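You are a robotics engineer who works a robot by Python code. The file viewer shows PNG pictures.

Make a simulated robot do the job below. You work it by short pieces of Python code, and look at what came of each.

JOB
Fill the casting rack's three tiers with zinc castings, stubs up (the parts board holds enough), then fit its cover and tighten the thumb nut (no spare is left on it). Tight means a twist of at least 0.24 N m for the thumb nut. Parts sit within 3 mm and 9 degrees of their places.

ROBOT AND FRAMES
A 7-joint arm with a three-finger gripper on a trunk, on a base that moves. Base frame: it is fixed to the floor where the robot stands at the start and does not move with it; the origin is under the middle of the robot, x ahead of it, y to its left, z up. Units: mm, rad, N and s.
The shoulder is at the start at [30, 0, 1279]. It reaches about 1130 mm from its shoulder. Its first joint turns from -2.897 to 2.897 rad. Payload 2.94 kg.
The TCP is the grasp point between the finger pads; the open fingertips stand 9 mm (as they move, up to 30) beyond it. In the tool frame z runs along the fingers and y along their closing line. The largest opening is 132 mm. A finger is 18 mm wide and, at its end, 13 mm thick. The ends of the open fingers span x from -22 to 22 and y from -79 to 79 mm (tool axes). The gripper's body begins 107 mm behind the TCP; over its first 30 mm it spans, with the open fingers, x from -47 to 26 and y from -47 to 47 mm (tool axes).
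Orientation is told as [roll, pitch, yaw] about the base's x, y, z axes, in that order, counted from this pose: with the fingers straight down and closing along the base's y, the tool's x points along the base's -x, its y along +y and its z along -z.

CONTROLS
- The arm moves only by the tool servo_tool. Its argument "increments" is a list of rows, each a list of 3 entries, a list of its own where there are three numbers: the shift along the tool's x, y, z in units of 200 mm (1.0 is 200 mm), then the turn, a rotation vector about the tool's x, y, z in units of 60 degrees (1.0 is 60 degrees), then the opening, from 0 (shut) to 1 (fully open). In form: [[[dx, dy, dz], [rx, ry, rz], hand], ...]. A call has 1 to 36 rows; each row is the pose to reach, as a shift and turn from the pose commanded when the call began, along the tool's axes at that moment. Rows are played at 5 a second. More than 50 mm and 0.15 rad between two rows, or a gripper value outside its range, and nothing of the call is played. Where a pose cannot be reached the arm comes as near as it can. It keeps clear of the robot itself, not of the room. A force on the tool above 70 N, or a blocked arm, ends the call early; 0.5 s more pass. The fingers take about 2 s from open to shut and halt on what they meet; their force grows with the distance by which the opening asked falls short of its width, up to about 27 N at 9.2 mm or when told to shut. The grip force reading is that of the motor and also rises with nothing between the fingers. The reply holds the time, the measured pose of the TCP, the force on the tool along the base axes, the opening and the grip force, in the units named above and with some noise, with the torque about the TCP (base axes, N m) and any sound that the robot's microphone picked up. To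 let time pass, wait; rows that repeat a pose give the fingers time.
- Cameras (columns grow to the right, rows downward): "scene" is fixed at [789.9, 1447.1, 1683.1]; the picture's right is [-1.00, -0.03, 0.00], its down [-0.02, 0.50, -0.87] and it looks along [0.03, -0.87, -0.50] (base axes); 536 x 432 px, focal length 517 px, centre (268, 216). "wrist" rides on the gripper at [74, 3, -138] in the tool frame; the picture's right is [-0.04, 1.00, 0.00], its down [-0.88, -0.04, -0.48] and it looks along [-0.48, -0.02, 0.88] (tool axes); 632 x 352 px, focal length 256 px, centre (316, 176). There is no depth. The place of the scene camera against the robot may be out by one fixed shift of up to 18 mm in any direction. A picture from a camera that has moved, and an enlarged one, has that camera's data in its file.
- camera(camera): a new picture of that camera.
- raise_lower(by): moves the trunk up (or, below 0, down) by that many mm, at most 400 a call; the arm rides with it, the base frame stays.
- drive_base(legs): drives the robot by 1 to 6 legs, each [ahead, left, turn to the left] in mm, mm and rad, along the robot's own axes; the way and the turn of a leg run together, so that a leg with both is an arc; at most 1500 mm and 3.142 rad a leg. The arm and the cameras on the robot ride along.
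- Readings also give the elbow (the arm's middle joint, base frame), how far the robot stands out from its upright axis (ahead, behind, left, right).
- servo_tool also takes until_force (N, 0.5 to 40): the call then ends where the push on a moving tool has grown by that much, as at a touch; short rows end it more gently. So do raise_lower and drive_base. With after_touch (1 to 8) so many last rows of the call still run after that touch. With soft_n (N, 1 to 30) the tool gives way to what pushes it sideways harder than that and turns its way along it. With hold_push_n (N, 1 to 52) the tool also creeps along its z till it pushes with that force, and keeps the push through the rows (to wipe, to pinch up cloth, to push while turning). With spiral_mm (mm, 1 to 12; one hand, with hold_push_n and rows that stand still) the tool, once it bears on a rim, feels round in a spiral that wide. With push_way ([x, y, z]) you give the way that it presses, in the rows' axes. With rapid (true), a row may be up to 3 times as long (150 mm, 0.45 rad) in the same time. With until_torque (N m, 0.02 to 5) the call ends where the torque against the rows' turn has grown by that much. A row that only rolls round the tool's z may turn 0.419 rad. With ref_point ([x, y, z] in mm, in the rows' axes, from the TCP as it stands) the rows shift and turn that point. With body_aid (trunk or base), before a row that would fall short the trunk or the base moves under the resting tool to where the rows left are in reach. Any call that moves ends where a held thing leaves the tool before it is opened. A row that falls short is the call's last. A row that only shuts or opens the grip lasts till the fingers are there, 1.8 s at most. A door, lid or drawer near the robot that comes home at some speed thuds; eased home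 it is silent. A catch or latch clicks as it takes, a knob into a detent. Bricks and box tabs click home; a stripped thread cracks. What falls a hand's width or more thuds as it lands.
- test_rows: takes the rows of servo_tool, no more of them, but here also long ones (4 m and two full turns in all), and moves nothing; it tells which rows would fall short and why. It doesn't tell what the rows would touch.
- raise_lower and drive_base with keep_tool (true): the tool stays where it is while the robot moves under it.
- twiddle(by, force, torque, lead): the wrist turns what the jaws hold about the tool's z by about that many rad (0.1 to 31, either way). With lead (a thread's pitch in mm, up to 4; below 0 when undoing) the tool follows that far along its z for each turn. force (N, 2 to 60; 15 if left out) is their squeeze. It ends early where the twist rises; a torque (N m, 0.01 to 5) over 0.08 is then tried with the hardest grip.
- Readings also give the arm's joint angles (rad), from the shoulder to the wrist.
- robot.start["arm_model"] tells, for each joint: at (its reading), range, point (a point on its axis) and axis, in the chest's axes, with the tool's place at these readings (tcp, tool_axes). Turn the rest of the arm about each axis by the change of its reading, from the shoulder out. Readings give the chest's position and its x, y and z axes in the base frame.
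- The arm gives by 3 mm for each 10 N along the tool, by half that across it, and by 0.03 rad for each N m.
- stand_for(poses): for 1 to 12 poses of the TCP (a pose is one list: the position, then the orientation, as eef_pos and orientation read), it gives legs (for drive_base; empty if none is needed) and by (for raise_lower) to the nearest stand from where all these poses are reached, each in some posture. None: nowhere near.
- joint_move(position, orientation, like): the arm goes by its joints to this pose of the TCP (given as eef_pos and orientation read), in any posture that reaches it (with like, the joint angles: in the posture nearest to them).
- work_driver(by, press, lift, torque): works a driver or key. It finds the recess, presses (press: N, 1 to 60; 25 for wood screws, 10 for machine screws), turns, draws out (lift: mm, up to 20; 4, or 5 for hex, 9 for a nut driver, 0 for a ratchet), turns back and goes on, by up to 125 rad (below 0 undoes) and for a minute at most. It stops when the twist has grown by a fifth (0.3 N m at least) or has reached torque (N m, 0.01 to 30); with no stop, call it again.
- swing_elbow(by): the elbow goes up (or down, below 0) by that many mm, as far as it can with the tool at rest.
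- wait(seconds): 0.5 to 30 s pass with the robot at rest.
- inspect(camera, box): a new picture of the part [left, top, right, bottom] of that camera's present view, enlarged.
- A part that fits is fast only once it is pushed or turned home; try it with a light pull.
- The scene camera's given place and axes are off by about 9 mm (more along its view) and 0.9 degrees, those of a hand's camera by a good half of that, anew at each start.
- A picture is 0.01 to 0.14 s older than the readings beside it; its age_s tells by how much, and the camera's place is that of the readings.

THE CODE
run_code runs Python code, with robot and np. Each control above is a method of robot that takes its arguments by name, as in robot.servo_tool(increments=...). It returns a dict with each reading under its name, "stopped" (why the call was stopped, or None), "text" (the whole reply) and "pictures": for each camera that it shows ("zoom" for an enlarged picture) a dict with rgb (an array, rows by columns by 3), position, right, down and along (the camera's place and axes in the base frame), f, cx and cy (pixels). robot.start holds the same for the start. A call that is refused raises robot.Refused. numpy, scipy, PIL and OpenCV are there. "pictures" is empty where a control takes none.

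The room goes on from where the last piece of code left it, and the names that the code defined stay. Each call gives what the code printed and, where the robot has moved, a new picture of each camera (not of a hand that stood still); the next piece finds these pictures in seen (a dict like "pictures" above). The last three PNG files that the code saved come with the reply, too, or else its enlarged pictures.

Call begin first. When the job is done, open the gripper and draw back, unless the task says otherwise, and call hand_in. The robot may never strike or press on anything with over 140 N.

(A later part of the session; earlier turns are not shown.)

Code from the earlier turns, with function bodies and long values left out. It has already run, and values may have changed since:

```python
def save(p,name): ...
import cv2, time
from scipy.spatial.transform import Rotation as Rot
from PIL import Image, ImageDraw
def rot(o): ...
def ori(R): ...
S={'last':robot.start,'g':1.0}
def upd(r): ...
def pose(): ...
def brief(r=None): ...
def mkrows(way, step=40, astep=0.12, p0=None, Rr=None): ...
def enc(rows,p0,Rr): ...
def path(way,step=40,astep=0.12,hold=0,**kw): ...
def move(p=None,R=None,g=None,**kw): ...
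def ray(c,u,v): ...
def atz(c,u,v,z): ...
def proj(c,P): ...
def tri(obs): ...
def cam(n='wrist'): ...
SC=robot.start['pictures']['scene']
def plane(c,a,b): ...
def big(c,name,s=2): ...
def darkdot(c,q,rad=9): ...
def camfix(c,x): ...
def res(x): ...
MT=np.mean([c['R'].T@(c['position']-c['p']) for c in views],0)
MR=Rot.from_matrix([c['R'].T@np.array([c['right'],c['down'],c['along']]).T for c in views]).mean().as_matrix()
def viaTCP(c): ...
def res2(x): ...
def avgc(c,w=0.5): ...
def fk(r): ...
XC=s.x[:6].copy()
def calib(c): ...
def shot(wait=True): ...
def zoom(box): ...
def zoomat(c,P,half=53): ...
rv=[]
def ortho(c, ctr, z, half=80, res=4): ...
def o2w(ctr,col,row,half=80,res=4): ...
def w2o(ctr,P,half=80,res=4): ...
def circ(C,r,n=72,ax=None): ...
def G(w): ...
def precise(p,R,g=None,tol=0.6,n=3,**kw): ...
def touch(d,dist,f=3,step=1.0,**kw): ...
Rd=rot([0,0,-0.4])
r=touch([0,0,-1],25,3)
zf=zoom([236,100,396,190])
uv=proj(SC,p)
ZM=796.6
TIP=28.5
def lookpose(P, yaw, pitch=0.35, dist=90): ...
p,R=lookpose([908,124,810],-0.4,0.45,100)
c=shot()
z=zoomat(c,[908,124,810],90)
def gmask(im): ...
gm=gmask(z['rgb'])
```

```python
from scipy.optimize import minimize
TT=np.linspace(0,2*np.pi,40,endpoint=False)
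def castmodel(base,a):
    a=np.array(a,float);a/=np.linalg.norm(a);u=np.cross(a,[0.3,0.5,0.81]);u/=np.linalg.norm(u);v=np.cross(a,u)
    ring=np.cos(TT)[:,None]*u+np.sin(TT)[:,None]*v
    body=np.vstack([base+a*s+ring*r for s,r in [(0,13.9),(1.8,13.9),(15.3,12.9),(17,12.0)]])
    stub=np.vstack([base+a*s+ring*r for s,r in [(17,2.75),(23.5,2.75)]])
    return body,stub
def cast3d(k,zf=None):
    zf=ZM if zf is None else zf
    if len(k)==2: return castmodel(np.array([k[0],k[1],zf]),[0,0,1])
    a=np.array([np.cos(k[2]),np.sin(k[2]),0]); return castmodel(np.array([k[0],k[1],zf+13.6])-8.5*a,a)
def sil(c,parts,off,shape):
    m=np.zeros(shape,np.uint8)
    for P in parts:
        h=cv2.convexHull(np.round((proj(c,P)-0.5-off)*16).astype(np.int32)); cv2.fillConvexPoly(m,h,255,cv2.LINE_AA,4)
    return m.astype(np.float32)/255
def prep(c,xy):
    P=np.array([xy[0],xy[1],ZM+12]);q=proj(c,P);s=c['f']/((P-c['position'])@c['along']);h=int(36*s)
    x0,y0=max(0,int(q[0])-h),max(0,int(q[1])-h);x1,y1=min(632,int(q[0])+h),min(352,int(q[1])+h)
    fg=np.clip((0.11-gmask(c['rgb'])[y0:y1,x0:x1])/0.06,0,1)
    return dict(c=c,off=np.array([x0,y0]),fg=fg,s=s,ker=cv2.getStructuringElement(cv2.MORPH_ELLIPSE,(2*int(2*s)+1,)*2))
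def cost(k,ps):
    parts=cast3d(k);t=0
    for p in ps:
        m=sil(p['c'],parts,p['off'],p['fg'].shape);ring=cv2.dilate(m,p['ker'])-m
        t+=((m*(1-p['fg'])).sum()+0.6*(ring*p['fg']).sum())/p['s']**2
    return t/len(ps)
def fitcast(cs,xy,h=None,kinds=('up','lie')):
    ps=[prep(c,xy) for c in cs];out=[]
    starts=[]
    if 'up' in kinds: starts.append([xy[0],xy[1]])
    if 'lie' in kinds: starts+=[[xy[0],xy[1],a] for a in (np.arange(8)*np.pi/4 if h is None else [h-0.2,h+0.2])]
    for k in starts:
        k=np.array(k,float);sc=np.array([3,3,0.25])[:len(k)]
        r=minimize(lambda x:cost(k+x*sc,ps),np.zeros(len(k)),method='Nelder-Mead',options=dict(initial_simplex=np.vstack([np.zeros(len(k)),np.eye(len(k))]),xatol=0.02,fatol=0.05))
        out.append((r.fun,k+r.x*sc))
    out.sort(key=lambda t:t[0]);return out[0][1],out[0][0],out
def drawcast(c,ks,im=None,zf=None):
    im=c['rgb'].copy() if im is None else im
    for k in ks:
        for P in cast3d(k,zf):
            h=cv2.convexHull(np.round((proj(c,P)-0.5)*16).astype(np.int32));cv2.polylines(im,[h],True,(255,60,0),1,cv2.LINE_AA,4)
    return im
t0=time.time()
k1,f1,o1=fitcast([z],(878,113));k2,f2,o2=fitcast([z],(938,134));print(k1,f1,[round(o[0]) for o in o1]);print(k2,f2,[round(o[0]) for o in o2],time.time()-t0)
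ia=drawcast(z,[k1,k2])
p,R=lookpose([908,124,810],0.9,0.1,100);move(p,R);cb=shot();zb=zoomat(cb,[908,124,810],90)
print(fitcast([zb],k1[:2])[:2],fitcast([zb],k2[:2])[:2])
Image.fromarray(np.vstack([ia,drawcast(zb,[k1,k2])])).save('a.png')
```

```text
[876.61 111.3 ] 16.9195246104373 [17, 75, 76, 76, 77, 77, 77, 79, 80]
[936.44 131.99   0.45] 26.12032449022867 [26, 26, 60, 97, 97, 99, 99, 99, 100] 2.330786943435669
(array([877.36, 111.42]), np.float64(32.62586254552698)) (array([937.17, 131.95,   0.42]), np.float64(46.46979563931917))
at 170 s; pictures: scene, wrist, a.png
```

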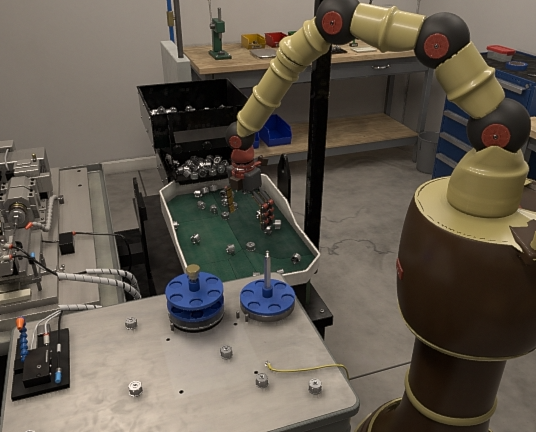

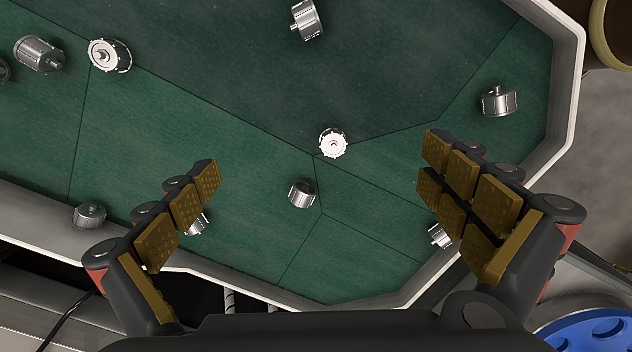

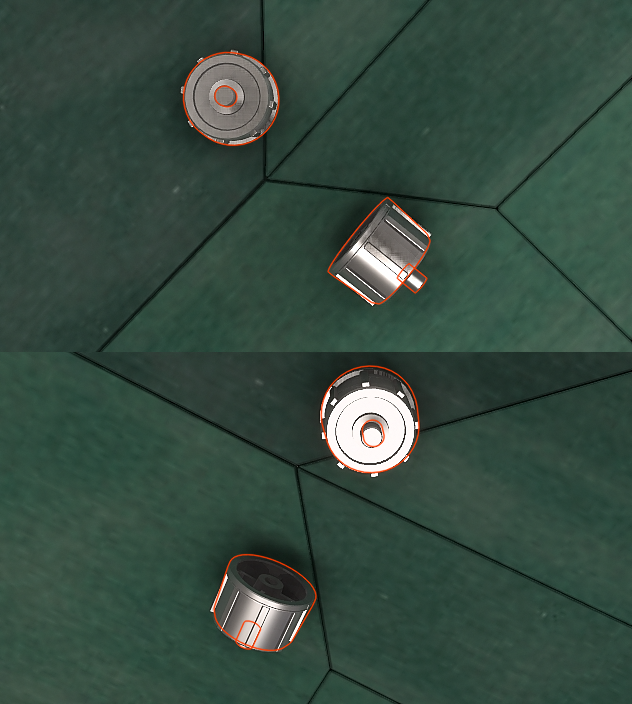

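```python
def RY(yaw): return rot([0,0,yaw])
def grip(w,hold=3):
    return move(g=G(w),hold=hold)
def pick_up(xy,yaw,wopen=40,zf=None,hgrip=7.0):
    zf=ZM if zf is None else zf
    R=RY(yaw)
    move([xy[0],xy[1],zf+TIP+60],R,G(wopen))
    r=precise(np.array([xy[0],xy[1],zf+TIP+28]),R,n=2)
    r=move([xy[0],xy[1],zf+TIP+hgrip],R,step=8,until_force=4)
    if r['stopped']: brief(); return False
    brief()
    r=grip(19); brief()
    return True
xy=(877.0,111.4)
pick_up(xy,-0.6)
pg,Rg=pose()
print('casting in tool (vision):',Rg.T@(np.array([xy[0],xy[1],ZM])-pg))
move([xy[0],xy[1],900],RY(-0.6));brief()
c=shot();p,R=pose();zh=zoom([263,130,369,189])
im=drawcast(zh,[p[:2]],zf=p[2]-TIP-7);Image.fromarray(np.vstack([zh['rgb'],im])).save('a.png')
```

```text
t 176.3 p [877.4, 110.6, 833.4] o [0.002, -0.001, -0.601] F [0.3, 0.8, -0.2] T [-0.04, -0.02, 0.0] w 40.0 gf 0.0 stop None
t 177.9 p [877.5, 110.7, 833.6] o [0.003, 0.0, -0.591] F [-0.3, -0.3, 0.3] T [0.0, 0.0, 0.02] w 27.8 gf 21.2 stop None
casting in tool (vision): [ 0.81  0.19 37.  ]
t 178.8 p [877.4, 112.2, 899.8] o [-0.004, -0.003, -0.603] F [0.7, -0.2, -0.1] T [0.0, 0.03, 0.01] w 27.8 gf 21.1 stop None
at 179 s; pictures: scene, wrist, a.png
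```

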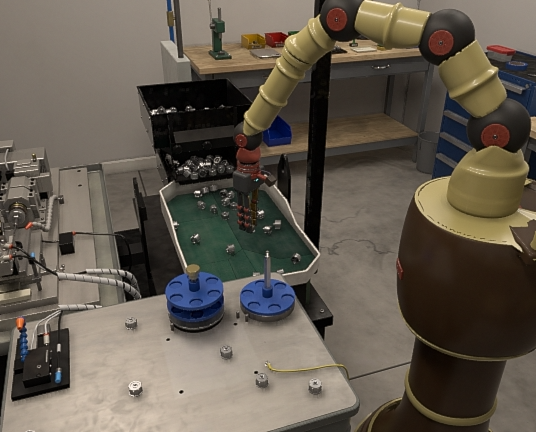

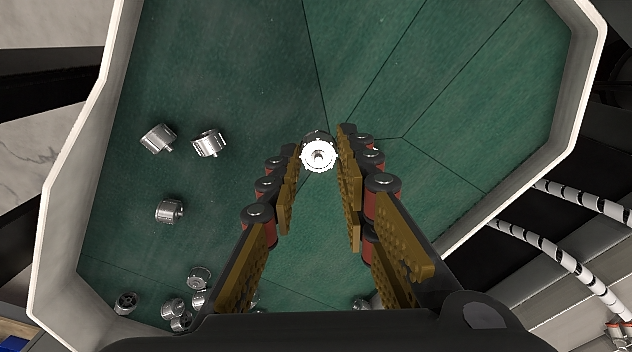

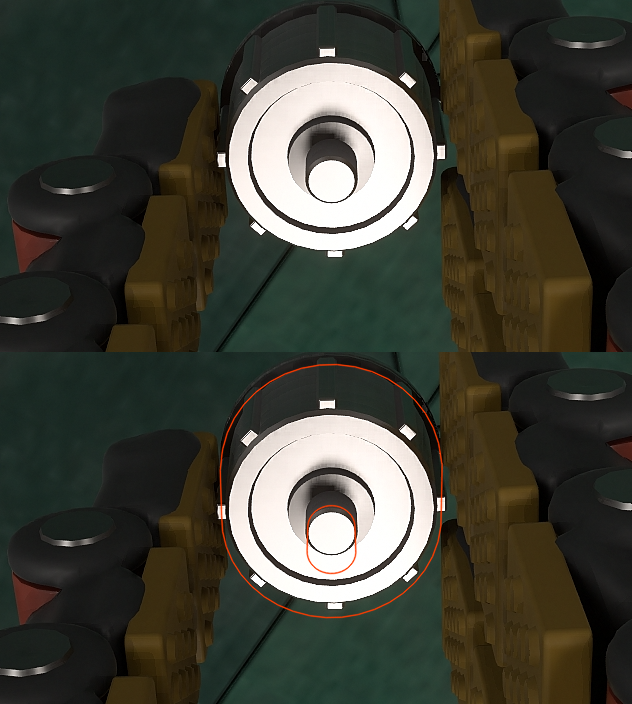

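```python
CT=MT+MR@XC[:3]; CR=MR@Rot.from_rotvec(XC[3:]).as_matrix()
def intool(c):
    d=dict(c);d['position']=CT;d['right'],d['down'],d['along']=CR.T;return d
def grads(c,sig=1.2):
    f=np.sqrt(cv2.GaussianBlur(c['rgb'].astype(np.float32),(0,0),sig)+4)
    return [cv2.Sobel(f,cv2.CV_32F,1,0)/8,cv2.Sobel(f,cv2.CV_32F,0,1)/8]
def edgescore(c,g,P,N,sat=0.12):
    q=proj(c,P);n=proj(c,P+0.1*N)-q
    # image normal from tangent
    T=np.cross(N,[0,0,1.]);t=proj(c,P+0.1*T)-q;n=np.stack([t[:,1],-t[:,0]],-1);n/=np.linalg.norm(n,axis=1)[:,None]
    qq=(q-0.5).astype(np.float32).reshape(1,-1,2)
    gx=cv2.remap(g[0],qq[...,0],qq[...,1],cv2.INTER_LINEAR)[0];gy=cv2.remap(g[1],qq[...,0],qq[...,1],cv2.INTER_LINEAR)[0]
    v=np.abs(gx*n[:,:1]+gy*n[:,1:]).max(1)
    return np.mean(v/(v+sat))
def circs(lst,n=60):
    t=np.linspace(0,2*np.pi,n,endpoint=False);N=np.stack([np.cos(t),np.sin(t),0*t],-1)
    return np.vstack([np.array(C)+r*N for C,r in lst]),np.vstack([N for _ in lst])
def drawcirc(c,lst,im=None,col=(255,60,0)):
    im=c['rgb'].copy() if im is None else im
    for C,r in lst:
        cv2.polylines(im,[np.round((proj(c,circ(C,r))-0.5)*16).astype(np.int32)],True,col,1,cv2.LINE_AA,4)
    return im
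def heldcircs(x,y,zb): return [((x,y,zb-17),11.9),((x,y,zb-17),9.6),((x,y,zb-23.5),2.55),((x,y,zb-17),5.1)]
def fitheld(zh,zb,x0=0,rng=4):
    c=intool(zh);g=grads(c,1.5);best=[]
    for x in np.arange(x0-rng,x0+rng+.01,0.25):
        for y in np.arange(-1.5,1.51,0.25):
            best.append((edgescore(c,g,*circs(heldcircs(x,y,zb),40)),x,y))
    best.sort(reverse=True);s,x,y=best[0]
    return np.array([x,y,zb]),s,drawcirc(c,heldcircs(x,y,zb))
hb,s,im=fitheld(zh,37.0);print(hb,s)
def tiercircs(x,y,a,z,which=range(6),rp=15.8,ro=67.8):
    return [((x+50*np.cos(a+i*np.pi/3),y+50*np.sin(a+i*np.pi/3),z),rp) for i in which]+[((x,y,z),ro)]*2
def fittier(cs,k0,free=(0,1,2),which=range(6),sig=1.2):
    gs=[grads(c,sig) for c in cs];k0=np.array(list(k0)+[15.8,67.8][len(k0)-4:],float);sc=np.array([1,1,0.02,1,0.5,0.5]);free=list(free)
    def full(x):
        k=k0.copy();k[free]+=x*sc[free];return k
    def f(x):
        k=full(x);P,N=circs(tiercircs(*k[:4],which,k[4],k[5]));return -np.mean([edgescore(c,g,P,N) for c,g in zip(cs,gs)])
    st=[]
    for dx in np.arange(-2,2.1,0.5):
        for dy in np.arange(-2,2.1,0.5):
            x=np.zeros(len(free));x[:2]=dx,dy;st.append((f(x),x))
    st.sort(key=lambda t:t[0]);x=st[0][1]
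    r=minimize(f,x,method='Nelder-Mead',options=dict(initial_simplex=x+0.5*np.vstack([np.zeros(len(x)),np.eye(len(x))]),xatol=0.01,fatol=1e-5))
    return full(r.x),-r.fun
zs=[z for c,z in rv]
for zz in zs: print(fittier([zz],[816.6,446.3,-0.15,878.5],free=(0,1,2,3,4,5)))
kt,s=fittier(zs,[816.6,446.3,-0.15,878.5],free=(0,1,2,3,4,5));print(kt.round(3).tolist(),s)
Image.fromarray(np.vstack([im,drawcirc(zs[2],tiercircs(*kt[:4],range(6),kt[4],kt[5]))])).save('a.png')
```

```text
[ 2.   -0.25 37.  ] 0.8278700922130371
(array([816.02, 445.67,  -0.15, 878.88,  15.85,  67.89]), np.float64(0.8505557905847311))
(array([816.98, 446.78,  -0.15, 878.62,  15.89,  67.9 ]), np.float64(0.8294528073109387))
(array([816.68, 447.08,  -0.15, 878.95,  15.9 ,  67.76]), np.float64(0.8305651326798735))
[816.591, 446.565, -0.152, 878.701, 15.878, 67.855] 0.811576997347515
at 179 s; pictures: a.png
```

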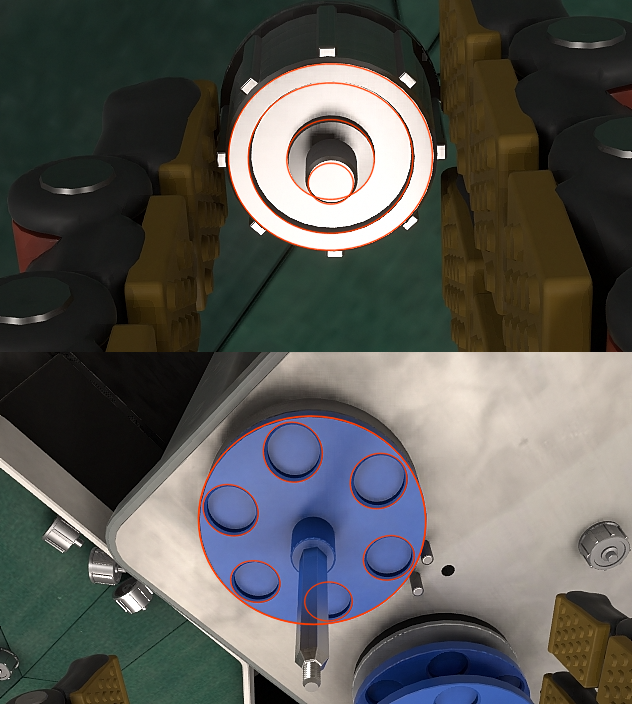

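```python
TIER=kt.copy()
def pocket(i,T=None):
    T=TIER if T is None else T
    return np.array([T[0]+50*np.cos(T[2]+i*np.pi/3),T[1]+50*np.sin(T[2]+i*np.pi/3),T[3]])
def wrap(a): return (a+np.pi)%(2*np.pi)-np.pi
def yawnow(): 
    R=pose()[1]; return np.arctan2(-R[0,1],R[1,1])
def armdir(P):
    b=S['last']['robot x, y, heading'];return np.arctan2(P[1]-b[1],P[0]-b[0])
def relyaw(yaw,P): return wrap(yaw-armdir(P))
def goyaw(p,yaw,g=None,pitch=0.0,**kw):
    # move with the yaw going round by the side that joint 7 allows
    p0,R=pose();y0=armdir(p0)+relyaw(yawnow(),p0);y1=armdir(p)+relyaw(yaw,p);p=np.array(p,float)
    n=int(np.ceil(abs(y1-y0)/1.5+1e-6));pit0=np.arcsin(np.clip(R[2,0],-1,1))
    return path([(p0+(p-p0)*(i/n),rot([0,pit0+(pitch-pit0)*i/n,y0+(y1-y0)*i/n]),g) for i in range(1,n+1)],**kw)
def pocketyaw(i):
    phi=TIER[2]+i*np.pi/3;P=pocket(i)
    c=[wrap(phi-np.pi/2+d) for d in (-0.7,0.7)]
    return min(c,key=lambda y:abs(relyaw(y,P)))
def camtcp(c):
    R=np.array([c['right'],c['down'],c['along']]).T@CR.T;return c['position']-R@CT,R
def over_pocket(i,hb,zsafe=1062):
    P=pocket(i);yaw=pocketyaw(i);R=RY(yaw);p,_=pose()
    if p[2]<zsafe-5: move([p[0],p[1],zsafe])
    tgt=P-R@hb
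    goyaw([tgt[0],tgt[1],zsafe],yaw)
    r=move(tgt+[0,0,45],R,step=30)
    r=move(tgt+[0,0,10],R,step=15,until_force=5)
    return tgt,R
def align(i,hb,name=None):
    c=shot();z=zoom([166,60,466,227])
    k,s=fittier([z],TIER,free=(0,1));pc,Rc=camtcp(z);cb=pc+Rc@hb
    d=(pocket(i,k)-cb);print('tier',k[:2],round(s,2),'delta',d)
    if name: Image.fromarray(drawcirc(z,tiercircs(*k[:4],range(6),k[4],k[5]))).save(name)
    return d,s
print([round(np.degrees(pocketyaw(i))) for i in range(6)])
tgt,R=over_pocket(3,hb);brief()
d,s=align(3,hb,'a.png')
```

```text
[-59, 1, -19, 41, 101, -119]
t 187.4 p [767.6, 456.5, 925.2] o [0.002, -0.001, 0.723] F [-0.2, 0.4, -1.4] T [0.0, -0.02, 0.0] w 27.8 gf 21.0 stop None
tier [816.89 447.11] 0.66 delta [ 0.45 -0.51 -9.87]
at 188 s; pictures: scene, wrist, a.png
```

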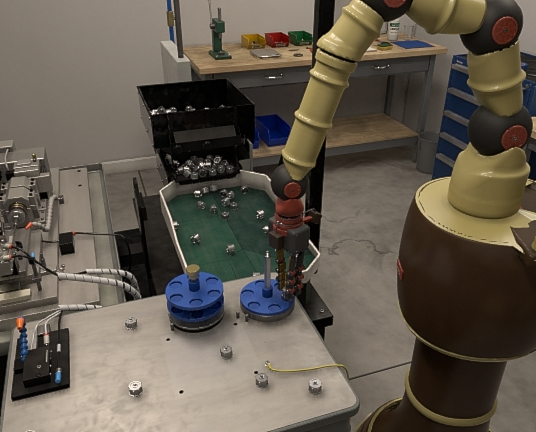

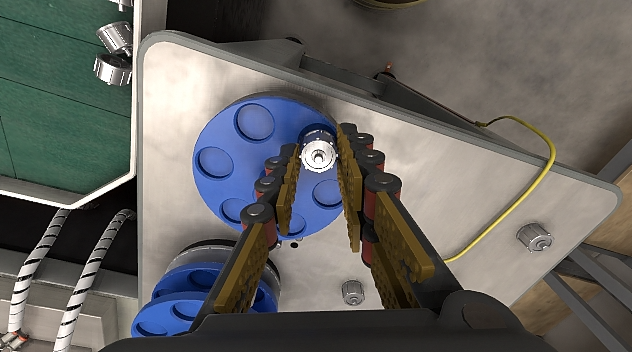

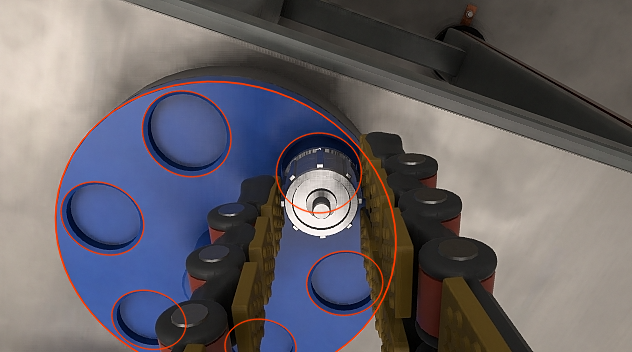

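```python
def seat(i,hb,d,R):
    p,_=pose();t=p+d
    if np.hypot(d[0],d[1])>0.3: move(t+[0,0,5],R)
    r=move(t+[0,0,-8],R,step=1.3,until_force=4)
    p2,_=pose();depth=t[2]-p2[2];print('depth',round(depth,1),'xy err',(p2-t)[:2],'F',r['force'])
    return depth
depth=seat(3,hb,d,R);brief()
z=zoom([236,110,396,199]);save(z,'a.png')
```

```text
STOP stopped in row 8: the force on the tool changed by as much as was asked; the commanded pose now lies on the row's line, as far along as the tool got
depth 2.5 xy err [ 0.55 -0.09] F [-1.1, -1.1, -0.1]
t 190.7 p [768.7, 455.9, 913.0] o [0.002, -0.001, 0.723] F [-1.1, -1.1, -0.1] T [-0.03, -0.01, 0.01] w 27.8 gf 21.6 stop stopped in row 8: the force on the tool changed by as much as was asked; the commanded pose now lies on the row's line, as far along as the tool got
at 191 s; pictures: scene, wrist, a.png
```

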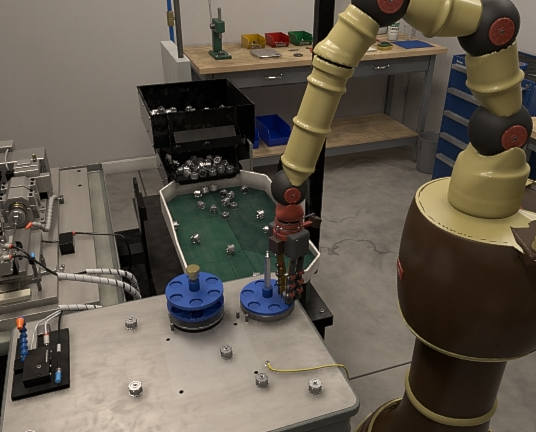

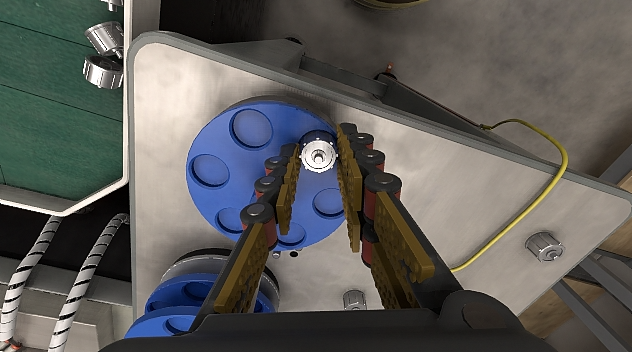

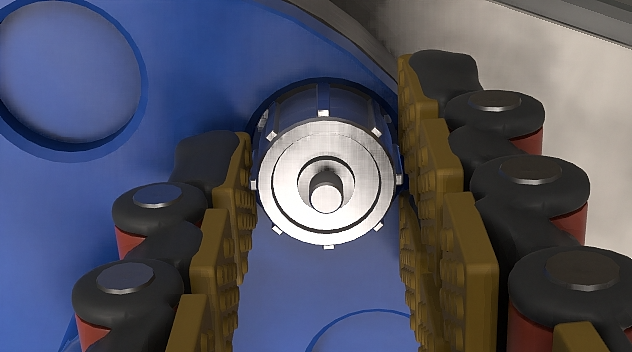

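```python
r=touch([0,0,-1],5,7,step=0.6);brief()
r=grip(33);brief()
p,R=pose();move(p+[0,0,30],R,step=15);move([p[0],p[1],1062],R)
move([820,470,1065],rot([0,0.1,-0.3]),1.0);c=shot();za=zoomat(c,pocket(3),60);za2=zoomat(c,TIER[[0,1,3]],130)
print(fittier([za2],TIER,free=(0,1,2)))
def placedcircs(P,zf): return [((P[0],P[1],zf+17),11.9),((P[0],P[1],zf+17),9.6),((P[0],P[1],zf+23.1),2.55)]
Image.fromarray(np.vstack([za['rgb'],drawcirc(za,placedcircs(pocket(3),TIER[3]-3.5))])).save('a.png')
```

```text
t 192.4 p [768.8, 455.7, 912.9] o [0.002, -0.001, 0.723] F [0.6, -0.4, 0.3] T [0.03, -0.05, 0.0] w 27.8 gf 20.8 stop stopped in row 6: the force on the tool changed by as much as was asked; the commanded pose now lies on the row's line, as far along as the tool got
t 193.7 p [768.6, 455.4, 911.6] o [-0.004, 0.006, 0.723] F [0.2, -0.1, 0.8] T [0.0, 0.04, 0.04] w 32.6 gf 0.1 stop None
(array([817.16, 447.86,  -0.15, 878.7 ,  15.88,  67.86]), np.float64(0.8756637348389906))
at 199 s; pictures: scene, wrist, a.png
```

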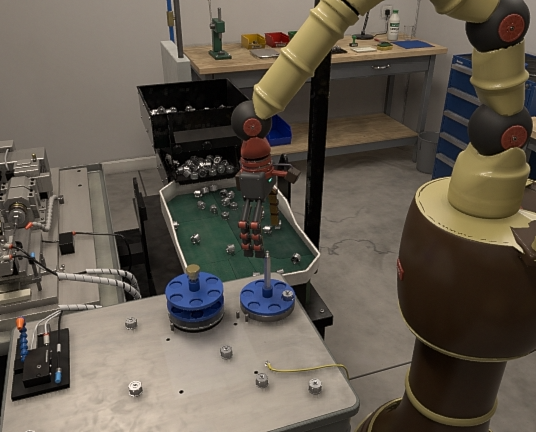

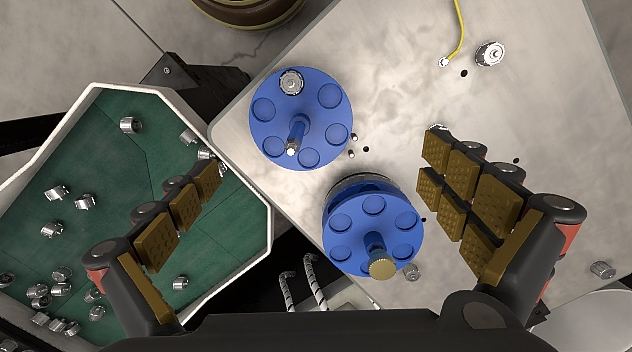

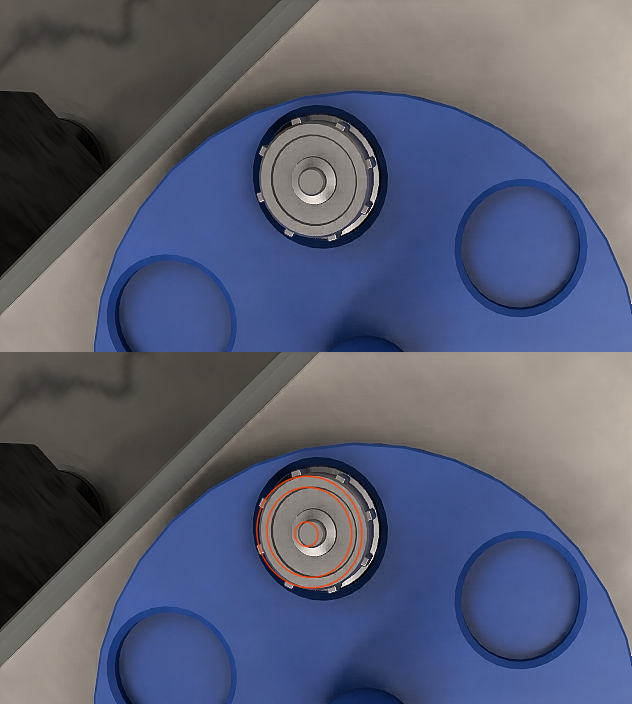

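```python
TH1=np.radians(15);TH2=np.radians(45);DD=7.0
def looksee(xy,yaw,pitch=0.3,dist=85,g=1.0,kinds=('up','lie'),h=None):
    P=np.array([xy[0],xy[1],ZM+12]);p,R=lookpose(P,yaw,pitch,dist)
    goyaw(p,yaw,g,pitch);c=shot();z=zoomat(c,P,70)
    k,f,o=fitcast([z],xy,h,kinds);print('fit',k,round(f),[round(t[0]) for t in o])
    return k,f,z
def pick_lie(k,opt=1,th1=TH1,wopen=40,dd=None,dx=0.0):
    yaw=k[2] if opt==1 else k[2]+np.pi;pit=th1 if opt==1 else -th1
    if dd is None: dd=(13.9-1.3-22*abs(np.sin(th1)))/np.cos(th1)
    R=rot([0,pit,yaw]);cc=np.array([dx,0,TIP-dd]);t=np.array([k[0],k[1],ZM+13.9])-R@cc
    goyaw(t+[0,0,75],yaw,G(wopen),pit)
    precise(t+[0,0,32],R,n=2)
    r=move(t+[0,0,2.5],R,step=7,until_force=4)
    if r['stopped']: brief();return None
    r=move(t,R,step=1.3,until_force=3)
    if r['stopped']:
        p,_=pose();move(p+[0,0,0.7],R)
    p,Rm=pose();print('at pick err',p-t)
    r=grip(19);brief()
    p,Rm=pose();cc=Rm.T@(np.array([k[0],k[1],ZM+13.9])-p)
    move(p+[0,0,25],R,step=12);move(p+[0,0,80],R)
    return cc
def stand(xy,yaw,opt=1,th2=TH2,cc=None):
    pit=-th2 if opt==1 else th2;R=rot([0,pit,yaw])
    tipc=np.array([xy[0],xy[1],ZM+22*np.sin(th2)+1.0]);t=tipc-R@np.array([0,0,TIP])
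    goyaw(t+[0,0,75],yaw,None,pit)
    move(t+[0,0,12],R,step=25)
    r=move(t+[0,0,-2],R,step=2,until_force=3)
    p,_=pose();print('release err',p-t,'w',r['grip_width'])
    if r['stopped']: move(p+[0,0,0.6],R)
    move(g=G(30),hold=1);move(g=G(44),hold=2)
    p,_=pose();move(p+[0,0,75]-R[:,2]*10,R,step=25)
move([900,250,1065],rot([0,0.2,0.2]))
k,f,z=looksee((937,132),0.4)
cc=pick_lie(k);print(cc);brief()
zh=zoom([263,130,369,189]);Image.fromarray(np.vstack([drawcast(z,[k]),zh['rgb']])).save('a.png')
```

```text
fit [936.29 131.75   0.45] 22 [22, 22, 56, 56, 87, 88, 89, 89, 92]
at pick err [0.34 1.34 0.48]
t 211.4 p [941.8, 135.6, 831.7] o [0.003, 0.261, 0.453] F [-0.5, -0.8, 0.5] T [0.01, 0.02, -0.02] w 27.3 gf 20.4 stop None
[ 0.94 -1.11 22.19]
t 213.2 p [941.4, 135.4, 912.1] o [-0.007, 0.265, 0.44] F [0.3, 0.6, -0.4] T [0.01, 0.04, 0.0] w 27.3 gf 20.4 stop None
at 213 s; pictures: scene, wrist, a.png
```

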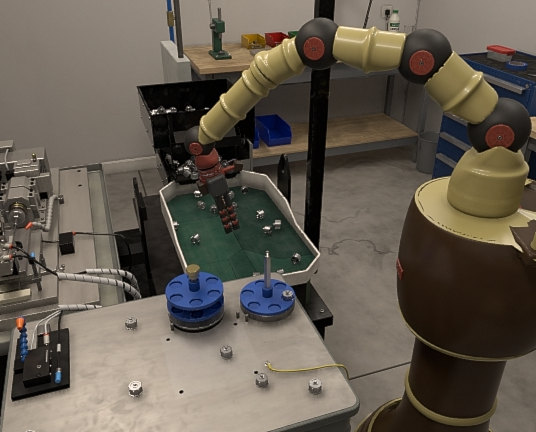

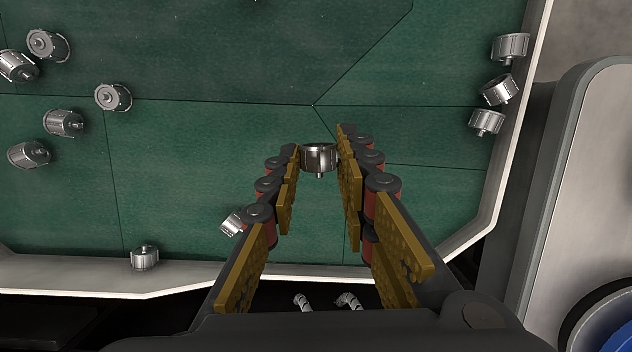

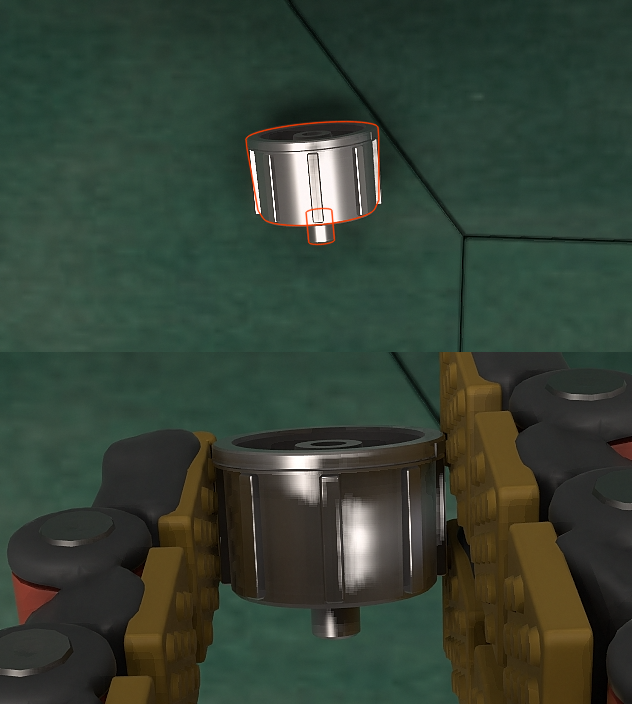

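```python
def test(way):
    p0,Rr=pose();r=robot.test_rows(increments=enc([(np.array(p,float),R,S['g']) for p,R in way],p0,Rr));print(r['text'])
test([([940,120,900],rot([0,-0.3,0])),([955,116,833],rot([0,-TH2,-0.4]))])
stand((975,108),-0.4);brief()
zs_=robot.inspect(camera='scene',box=[160,160,330,297])['pictures']['zoom'];save(zs_,'b.png')
k,f,z=looksee((965,112),-0.4);Image.fromarray(drawcast(z,[k])).save('a.png')
```

```text
would fall short: row 2 (row 2: joint 3 at its end (1 is at the shoulder); short by 20.0 mm and 0.175 rad; another posture of the arm reaches the last pose; with body_aid the robot looks for a place from which the rows are in reach)
release err [-0.34 -2.05 29.89] w 27.3
t 224.3 p [952.3, 115.6, 904.3] o [0.01, -0.748, -0.368] F [-0.5, -0.1, 0.0] T [-0.01, -0.03, -0.02] w 43.7 gf 0.1 stop None
fit [959.22 112.23] 27 [27, 80, 80, 81, 82, 84, 85, 87, 90]
at 230 s; pictures: scene, wrist, b.png, a.png
```

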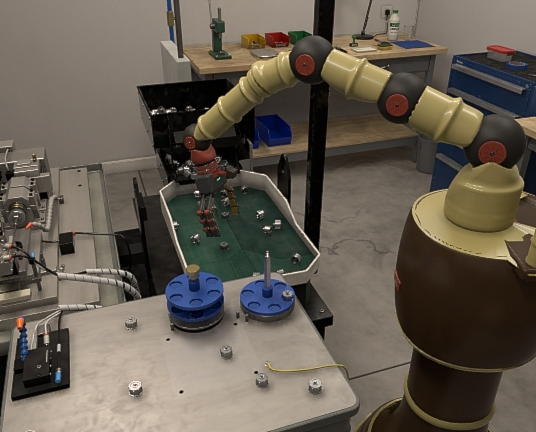

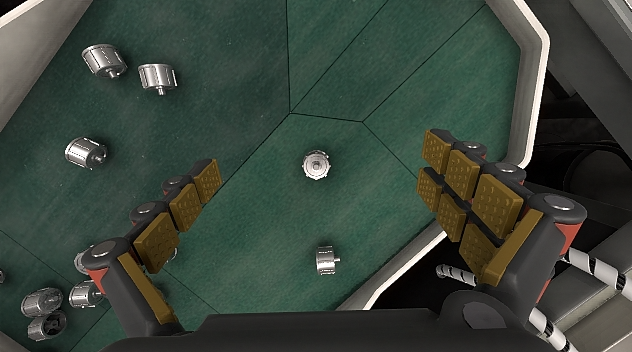

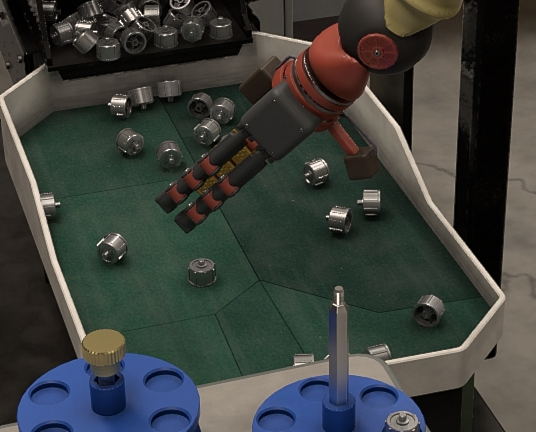

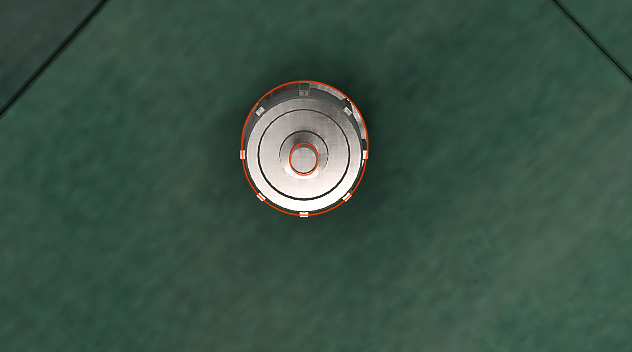

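```python
class Short(Exception): pass
_path=path
def path(way,step=40,astep=0.12,hold=0,chk=True,**kw):
    rows=mkrows(way,step,astep);pe,Re=rows[-1][:2]
    r=_path(way,step,astep,hold,**kw)
    if not r['stopped'] and chk:
        p,R=pose();e=np.linalg.norm(p-pe);ea=np.linalg.norm(Rot.from_matrix(R.T@Re).as_rotvec())
        if e>6 or ea>0.05: print(r['text']);raise Short(f'{e:.1f} mm {ea:.3f} rad')
    if r['stopped'] and 'as much as was asked' not in r['stopped']: print(r['text']);raise Short(r['stopped'])
    return r
print(S['last']['trunk travel left (down, up)'],S['last']['chest position'])
r=upd(robot.raise_lower(by=-170,keep_tool=True));print(r['text'])
test([([940,120,900],rot([0,-0.3,-0.4])),([955,116,830],rot([0,-TH2,-0.4]))])
test([([900,140,900],rot([0,-0.3,-0.4])),([900,140,830],rot([0,-TH2,-0.4]))])
test([([900,250,1062],rot([0,0,0])),([767,456,1062],rot([0,0,0.7])),([767,456,912],rot([0,0,0.7]))])
```

```text
[-321.0, 219.0] [289.7, 379.2, 1256.0]
clock: 232.9
eef_pos: [951.2, 118.8, 893.2]
orientation: [0.007, 0.293, -0.396]
force: [0.2, -0.2, 0.1]
wrist_torque: [0.0, -0.01, 0.0]
grip_width: 132.1
gripper_force: 0.1
joint angles: [0.398, 1.012, -0.182, 1.257, 0.009, 1.339, -0.003]
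elbow: [666.1, 231.7, 1322.6]
trunk travel left (down, up): [-151.0, 389.0]
robot x, y, heading: [278.3, 381.1, 0.003]
stands out: [800.0, 290.0, 270.0, 358.0]
chest position: [288.5, 380.2, 1085.7]
chest axes: [[1.0, 0.0031, -0.0063], [-0.0031, 1.0, 0.0015], [0.0063, -0.0014, 1.0]]
every row is in reach
every row is in reach
every row is in reach
at 233 s; pictures: scene, wrist
```

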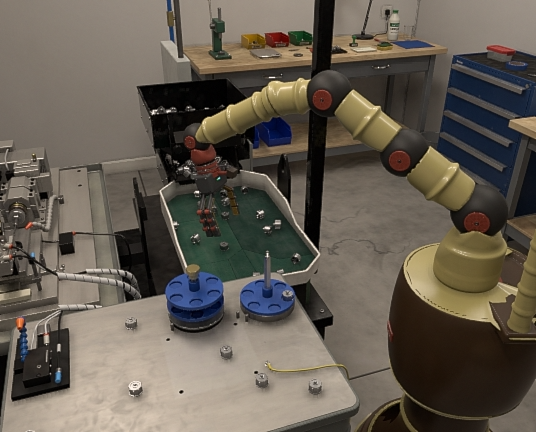

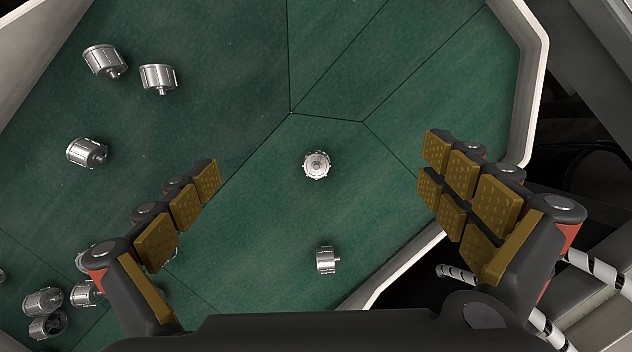

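```python
LOG=[]
def pick_up(xy,yaw,wopen=40,zf=None,hgrip=6.5):
    zf=ZM if zf is None else zf
    R=RY(yaw)
    goyaw([xy[0],xy[1],zf+TIP+62],yaw,G(wopen))
    r=precise(np.array([xy[0],xy[1],zf+TIP+28]),R,n=2)
    r=move([xy[0],xy[1],zf+TIP+hgrip],R,step=7,until_force=4)
    if r['stopped']: brief(); raise Short('touch on way down')
    r=grip(19)
    p,Rm=pose();zb=p[2]-zf
    if not 25.5<r['grip_width']<29.5: brief(); raise Short('width')
    x0=(Rm.T@(np.array([xy[0],xy[1],zf])-p))[0]
    move(p+[0,0,25],R,step=12);move(p+[0,0,70],R)
    zh=zoom([263,128,369,187]);hb,s,im=fitheld(zh,zb,x0+0.5,3.5);print('held',hb,'pred x',round(x0,1),'score',round(s,2),'w',r['grip_width'])
    return hb,s,im
def place(i,hb):
    tgt,R=over_pocket(i,hb)
    d,s=align(i,hb)
    if np.hypot(*d[:2])>2.5 or s<0.45: raise Short('align')
    depth=seat(i,hb,d,R)
    if depth<1.8: raise Short('not seated')
    grip(33,hold=2)
    p,_=pose();move(p+[0,0,24],R,step=12)
    z=zoom([246,90,386,168])
    move([p[0],p[1],1062],R)
    return z
def to_rack(k,i,yaw=-0.4,wopen=40):
    hb,s,im=pick_up(k[:2],yaw,wopen)
    if s<0.6: Image.fromarray(im).save('held.png');raise Short('held score')
    z=place(i,hb);return np.hstack([im,z['rgb']])
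im=to_rack(k,4);Image.fromarray(im).save('a.png')
p,R=pose();uv=proj(SC,p)
z=robot.inspect(camera='scene',box=[int(uv[0]-80),int(uv[1]-115),int(uv[0]+80),int(uv[1]+15)])['pictures']['zoom'];save(z,'b.png')
```

```text
held [ 1.08  0.25 34.5 ] pred x 0.3 score 0.81 w 26.8
tier [817.68 446.83] 0.65 delta [-1.54 -0.9  -9.12]
STOP stopped in row 5: the force on the tool changed by as much as was asked; the commanded pose now lies on the row's line, as far along as the tool got
depth -3.4 xy err [1.64 1.1 ] F [-1.1, -0.1, -0.3]
Traceback (most recent call last):
  File "code31", line 31, in <module>
    im=to_rack(k,4);Image.fromarray(im).save('a.png')
  File "code31", line 30, in to_rack
    z=place(i,hb);return np.hstack([im,z['rgb']])
  File "code31", line 21, in place
    if depth<1.8: raise Short('not seated')
                  ^^^^^^^^^^^^^^^^^^^^^^^^^
Short: not seated
at 254 s; pictures: scene, wrist, 248_zoom.png, 255_zoom.png
```

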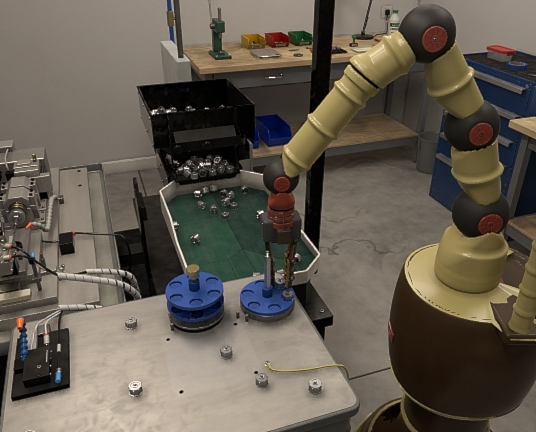

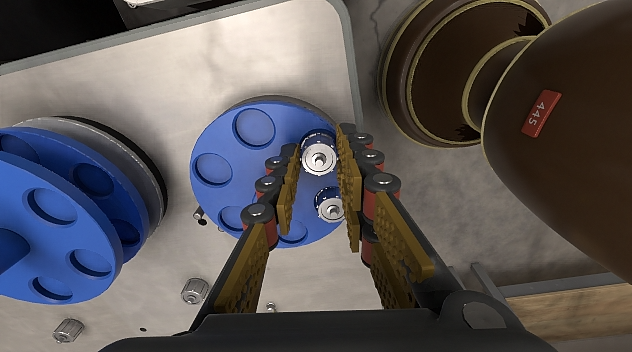

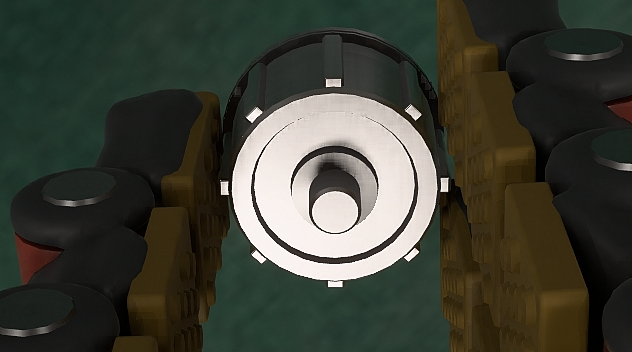

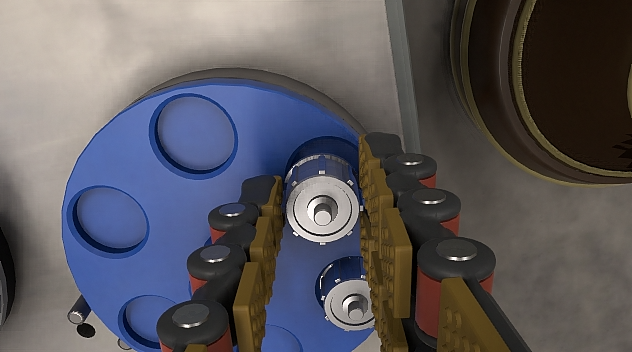

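```python
brief();hb=np.array([1.08,0.25,34.5]);R=RY(pocketyaw(4))
zh=zoom([263,128,369,187]);print(fitheld(zh,34.5,1)[:2])
d,s=align(4,hb,'a.png')
p0,_=pose()
for dd in ([0,0,4],[-1.5,-1,0],[0,0,0],[0,0,0],[1,0,0],[-1,0,0],[0,1,0],[0,-1,0]):
    p1,R1=pose();r=move(p1+dd,R1);p2,_=pose();c=cam();pc,_=camtcp(calib(c));print(dd,p2-p1,p2-p0,pc-p0,r['orientation'])
d,s=align(4,hb)
```

```text
t 253.9 p [786.5, 409.8, 917.4] o [0.004, -0.004, 1.768] F [-1.1, -0.1, -0.3] T [-0.03, -0.02, 0.0] w 26.8 gf 19.0 stop stopped in row 5: the force on the tool changed by as much as was asked; the commanded pose now lies on the row's line, as far along as the tool got
(array([ 0.75,  0.25, 34.5 ]), np.float64(0.7835393244159419))
tier [817.49 448.63] 0.6 delta [-0.18  0.12 -3.  ]
[0, 0, 4] [-0.8  0.2  2.5] [-0.8  0.2  2.5] [-0.41 -0.15  3.02] [0.004, -0.004, 1.768]
[-1.5, -1, 0] [-1.9 -1.3  1.1] [-2.7 -1.1  3.6] [-2.89 -0.66  2.9 ] [0.004, -0.004, 1.768]
[0, 0, 0] [ 0.1 -0.1 -0.5] [-2.6 -1.2  3.1] [-2.82 -0.78  2.45] [0.004, -0.004, 1.768]
[0, 0, 0] [0.1 0.  0. ] [-2.5 -1.2  3.1] [-2.78 -0.78  2.45] [0.004, -0.004, 1.768]
[1, 0, 0] [ 0.8  0.5 -0.2] [-1.7 -0.7  2.9] [-0.55 -0.64  2.95] [0.004, -0.004, 1.768]
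[-1, 0, 0] [-1.   0.   0.3] [-2.7 -0.7  3.2] [-2.99 -1.06  2.7 ] [0.004, -0.004, 1.768]
[0, 1, 0] [-1.  -0.3 -0.6] [-3.7 -1.   2.6] [-3.05 -0.35  2.5 ] [0.004, -0.004, 1.768]
[0, -1, 0] [ 0.4 -0.4 -1. ] [-3.3 -1.4  1.6] [-2.19 -1.87  2.46] [0.004, -0.004, 1.768]
tier [817.33 446.84] 0.63 delta [ 1.97  0.69 -6.63]
at 259 s; pictures: scene, wrist, a.png
```

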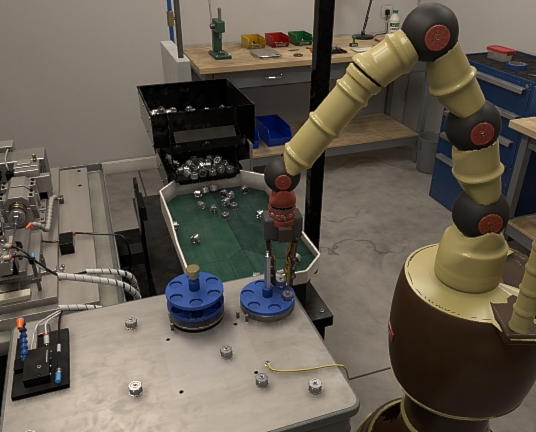

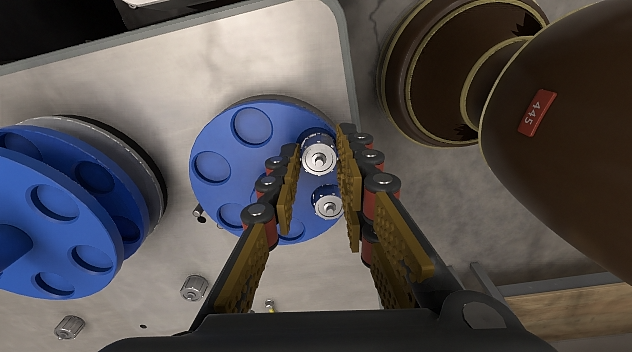

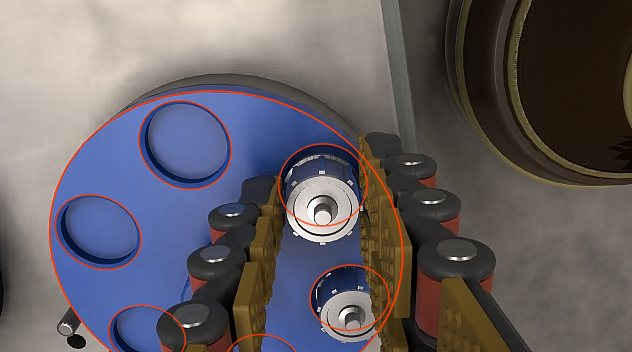

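```python
def meas():
    r=S['last']; return np.array(r['eef_pos'],float), rot(r['orientation'])
S['cmd']=meas()
def pose(): return S['cmd'][0].copy(),S['cmd'][1].copy()
def blend(p,R,w):
    pm,Rm=meas();S['cmd']=(p+w*(pm-p),R@Rot.from_rotvec(w*Rot.from_matrix(R.T@Rm).as_rotvec()).as_matrix())
def sync(): S['cmd']=meas()
def play(rows,chk=True,**kw):
    while rows:
        p0,Rr=pose();n=0
        while n<min(36,len(rows)) and np.linalg.norm(Rot.from_matrix(Rr.T@rows[n][1]).as_rotvec())<2.9: n+=1
        ch,rows=rows[:n],rows[n:]
        r=upd(robot.servo_tool(increments=enc(ch,p0,Rr),**kw)); S['g']=ch[-1][2]
        pe,Re=ch[-1][:2];pm,Rm=meas()
        if r['stopped']:
            u=pe-p0;L=np.linalg.norm(u)
            if 'as much as was asked' in r['stopped'] and 0.1<L<80 and np.linalg.norm(Rot.from_matrix(Rr.T@Re).as_rotvec())<0.02:
                u/=L;blend(p0+u*((pm-p0)@u),Re,0.1)
            else: sync()
            if 'as much as was asked' not in r['stopped'] and chk: print(r['text']);raise Short(r['stopped'])
            return r
        e=np.linalg.norm(pm-pe);ea=np.linalg.norm(Rot.from_matrix(Rm.T@Re).as_rotvec())
        if any(k in kw for k in('soft_n','hold_push_n')): sync()
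        elif e>6 or ea>0.05:
            if chk: sync();print(r['text']);raise Short(f'{e:.1f} mm {ea:.3f} rad')
            else: S['cmd']=(pe,Re)
        else:
            L=np.linalg.norm(pe-p0)+200*np.linalg.norm(Rot.from_matrix(Rr.T@Re).as_rotvec())
            blend(pe,Re,0.05 if L<20 else 0.25 if L<90 else 0.5)
    return r
def path(way,step=40,astep=0.12,hold=0,chk=True,**kw):
    rows=mkrows(way,step,astep); rows+=[rows[-1]]*hold
    return play(rows,chk,**kw)
def precise(p,R,g=None,n=2,**kw): return move(p,R,g,**kw)
def rel(d,**kw):
    p,R=pose();return move(p+np.array(d,float),R,**kw)
def touch(d,dist,f=3,step=1.0,**kw): return rel(np.array(d,float)*dist,step=step,until_force=f,**kw)
def fitheld2(zh,hb0):
    c=intool(zh);g=grads(c,1.0);v=CR[:,2]
    out=[]
    for zb in np.arange(hb0[2]-4,hb0[2]+4.1,1.0):
        b=hb0+(np.array(hb0)-[0,0,17]-CT)*(zb-hb0[2])/(hb0[2]-17-CT[2])
        f=lambda x:-edgescore(c,g,*circs(heldcircs(b[0]+x[0],b[1]+x[1],zb)[:2],60),sat=0.5)
        r=minimize(f,[0,0],method='Nelder-Mead',options=dict(initial_simplex=[[0,0],[.2,0],[0,.2]],xatol=.01))
        out.append((round(zb,1),round(b[0]+r.x[0],2),round(b[1]+r.x[1],2),round(-r.fun,3)))
    return out
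zh=zoom([263,128,369,187]);h0=fitheld(zh,35,1)[0];print(h0);print(fitheld2(zh,h0))
z=zoom([166,60,466,227]);k_,s=fittier([z],TIER,free=(0,1,3));print(k_,s,pocket(4,k_)-(camtcp(z)[0]+camtcp(z)[1]@h0))
k_,s=fittier([z],TIER,free=(0,1,2,3));print(k_,s,pocket(4,k_)-(camtcp(z)[0]+camtcp(z)[1]@h0))
```

```text
[ 0.5   0.25 35.  ]
[(np.float64(31.0), np.float64(2.72), np.float64(0.07), np.float64(0.513)), (np.float64(32.0), np.float64(2.0), np.float64(0.22), np.float64(0.594)), (np.float64(33.0), np.float64(1.59), np.float64(0.17), np.float64(0.652)), (np.float64(34.0), np.float64(1.09), np.float64(0.19), np.float64(0.678)), (np.float64(35.0), np.float64(0.57), np.float64(0.14), np.float64(0.682)), (np.float64(36.0), np.float64(0.11), np.float64(0.19), np.float64(0.655)), (np.float64(37.0), np.float64(-0.34), np.float64(0.18), np.float64(0.585)), (np.float64(38.0), np.float64(-0.99), np.float64(0.24), np.float64(0.499)), (np.float64(39.0), np.float64(-1.48), np.float64(0.41), np.float64(0.448))]
[817.31 446.75  -0.15 878.91  15.88  67.86] 0.6287637117799356 [ 2.06  0.03 -5.91]
[817.33 446.7   -0.15 879.    15.88  67.86] 0.6296769946834604 [ 2.    0.05 -5.83]
at 259 s; pictures: 283_zoom.png, 284_zoom.png
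```

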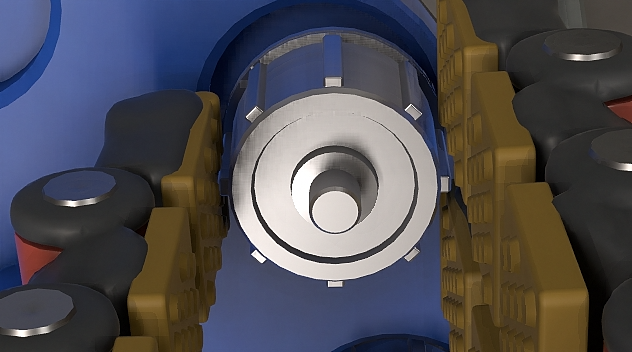

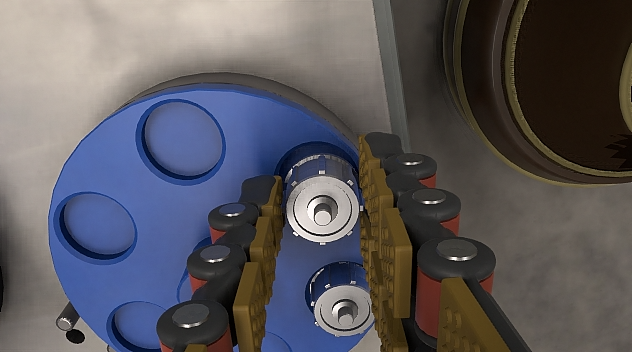

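```python
hb=np.array([0.75,0.15,34.7])
def align(i,hb,name=None):
    z=zoom([166,60,466,227])
    k,s=fittier([z],TIER,free=(0,1,3));pc,Rc=camtcp(z);cb=pc+Rc@hb
    d=(pocket(i,k)-cb);print('tier',k[[0,1,3]],round(s,2),'delta',d)
    if name: Image.fromarray(drawcirc(z,tiercircs(*k[:4],range(6),k[4],k[5]))).save(name)
    return d,s
d,s=align(4,hb);rel([d[0],d[1],0],hold=1);d,s=align(4,hb)
r=touch([0,0,-1],-d[2]+7,4,step=0.8);print(r['stopped']);brief()
d,s=align(4,hb,'a.png')
```

```text
tier [817.33 446.69 878.95] 0.63 delta [ 1.93  0.2  -6.18]
tier [816.54 447.2  879.76] 0.62 delta [ 0.75  0.24 -5.35]
stopped in row 14: the force on the tool changed by as much as was asked; the commanded pose now lies on the row's line, as far along as the tool got
t 263.1 p [785.0, 409.0, 911.8] o [0.006, -0.003, 1.768] F [0.0, 0.0, 0.6] T [-0.04, 0.02, 0.01] w 26.8 gf 19.7 stop stopped in row 14: the force on the tool changed by as much as was asked; the commanded pose now lies on the row's line, as far along as the tool got
tier [817.17 446.79 879.81] 0.58 delta [0.22 0.64 2.86]
at 263 s; pictures: scene, wrist, a.png
```

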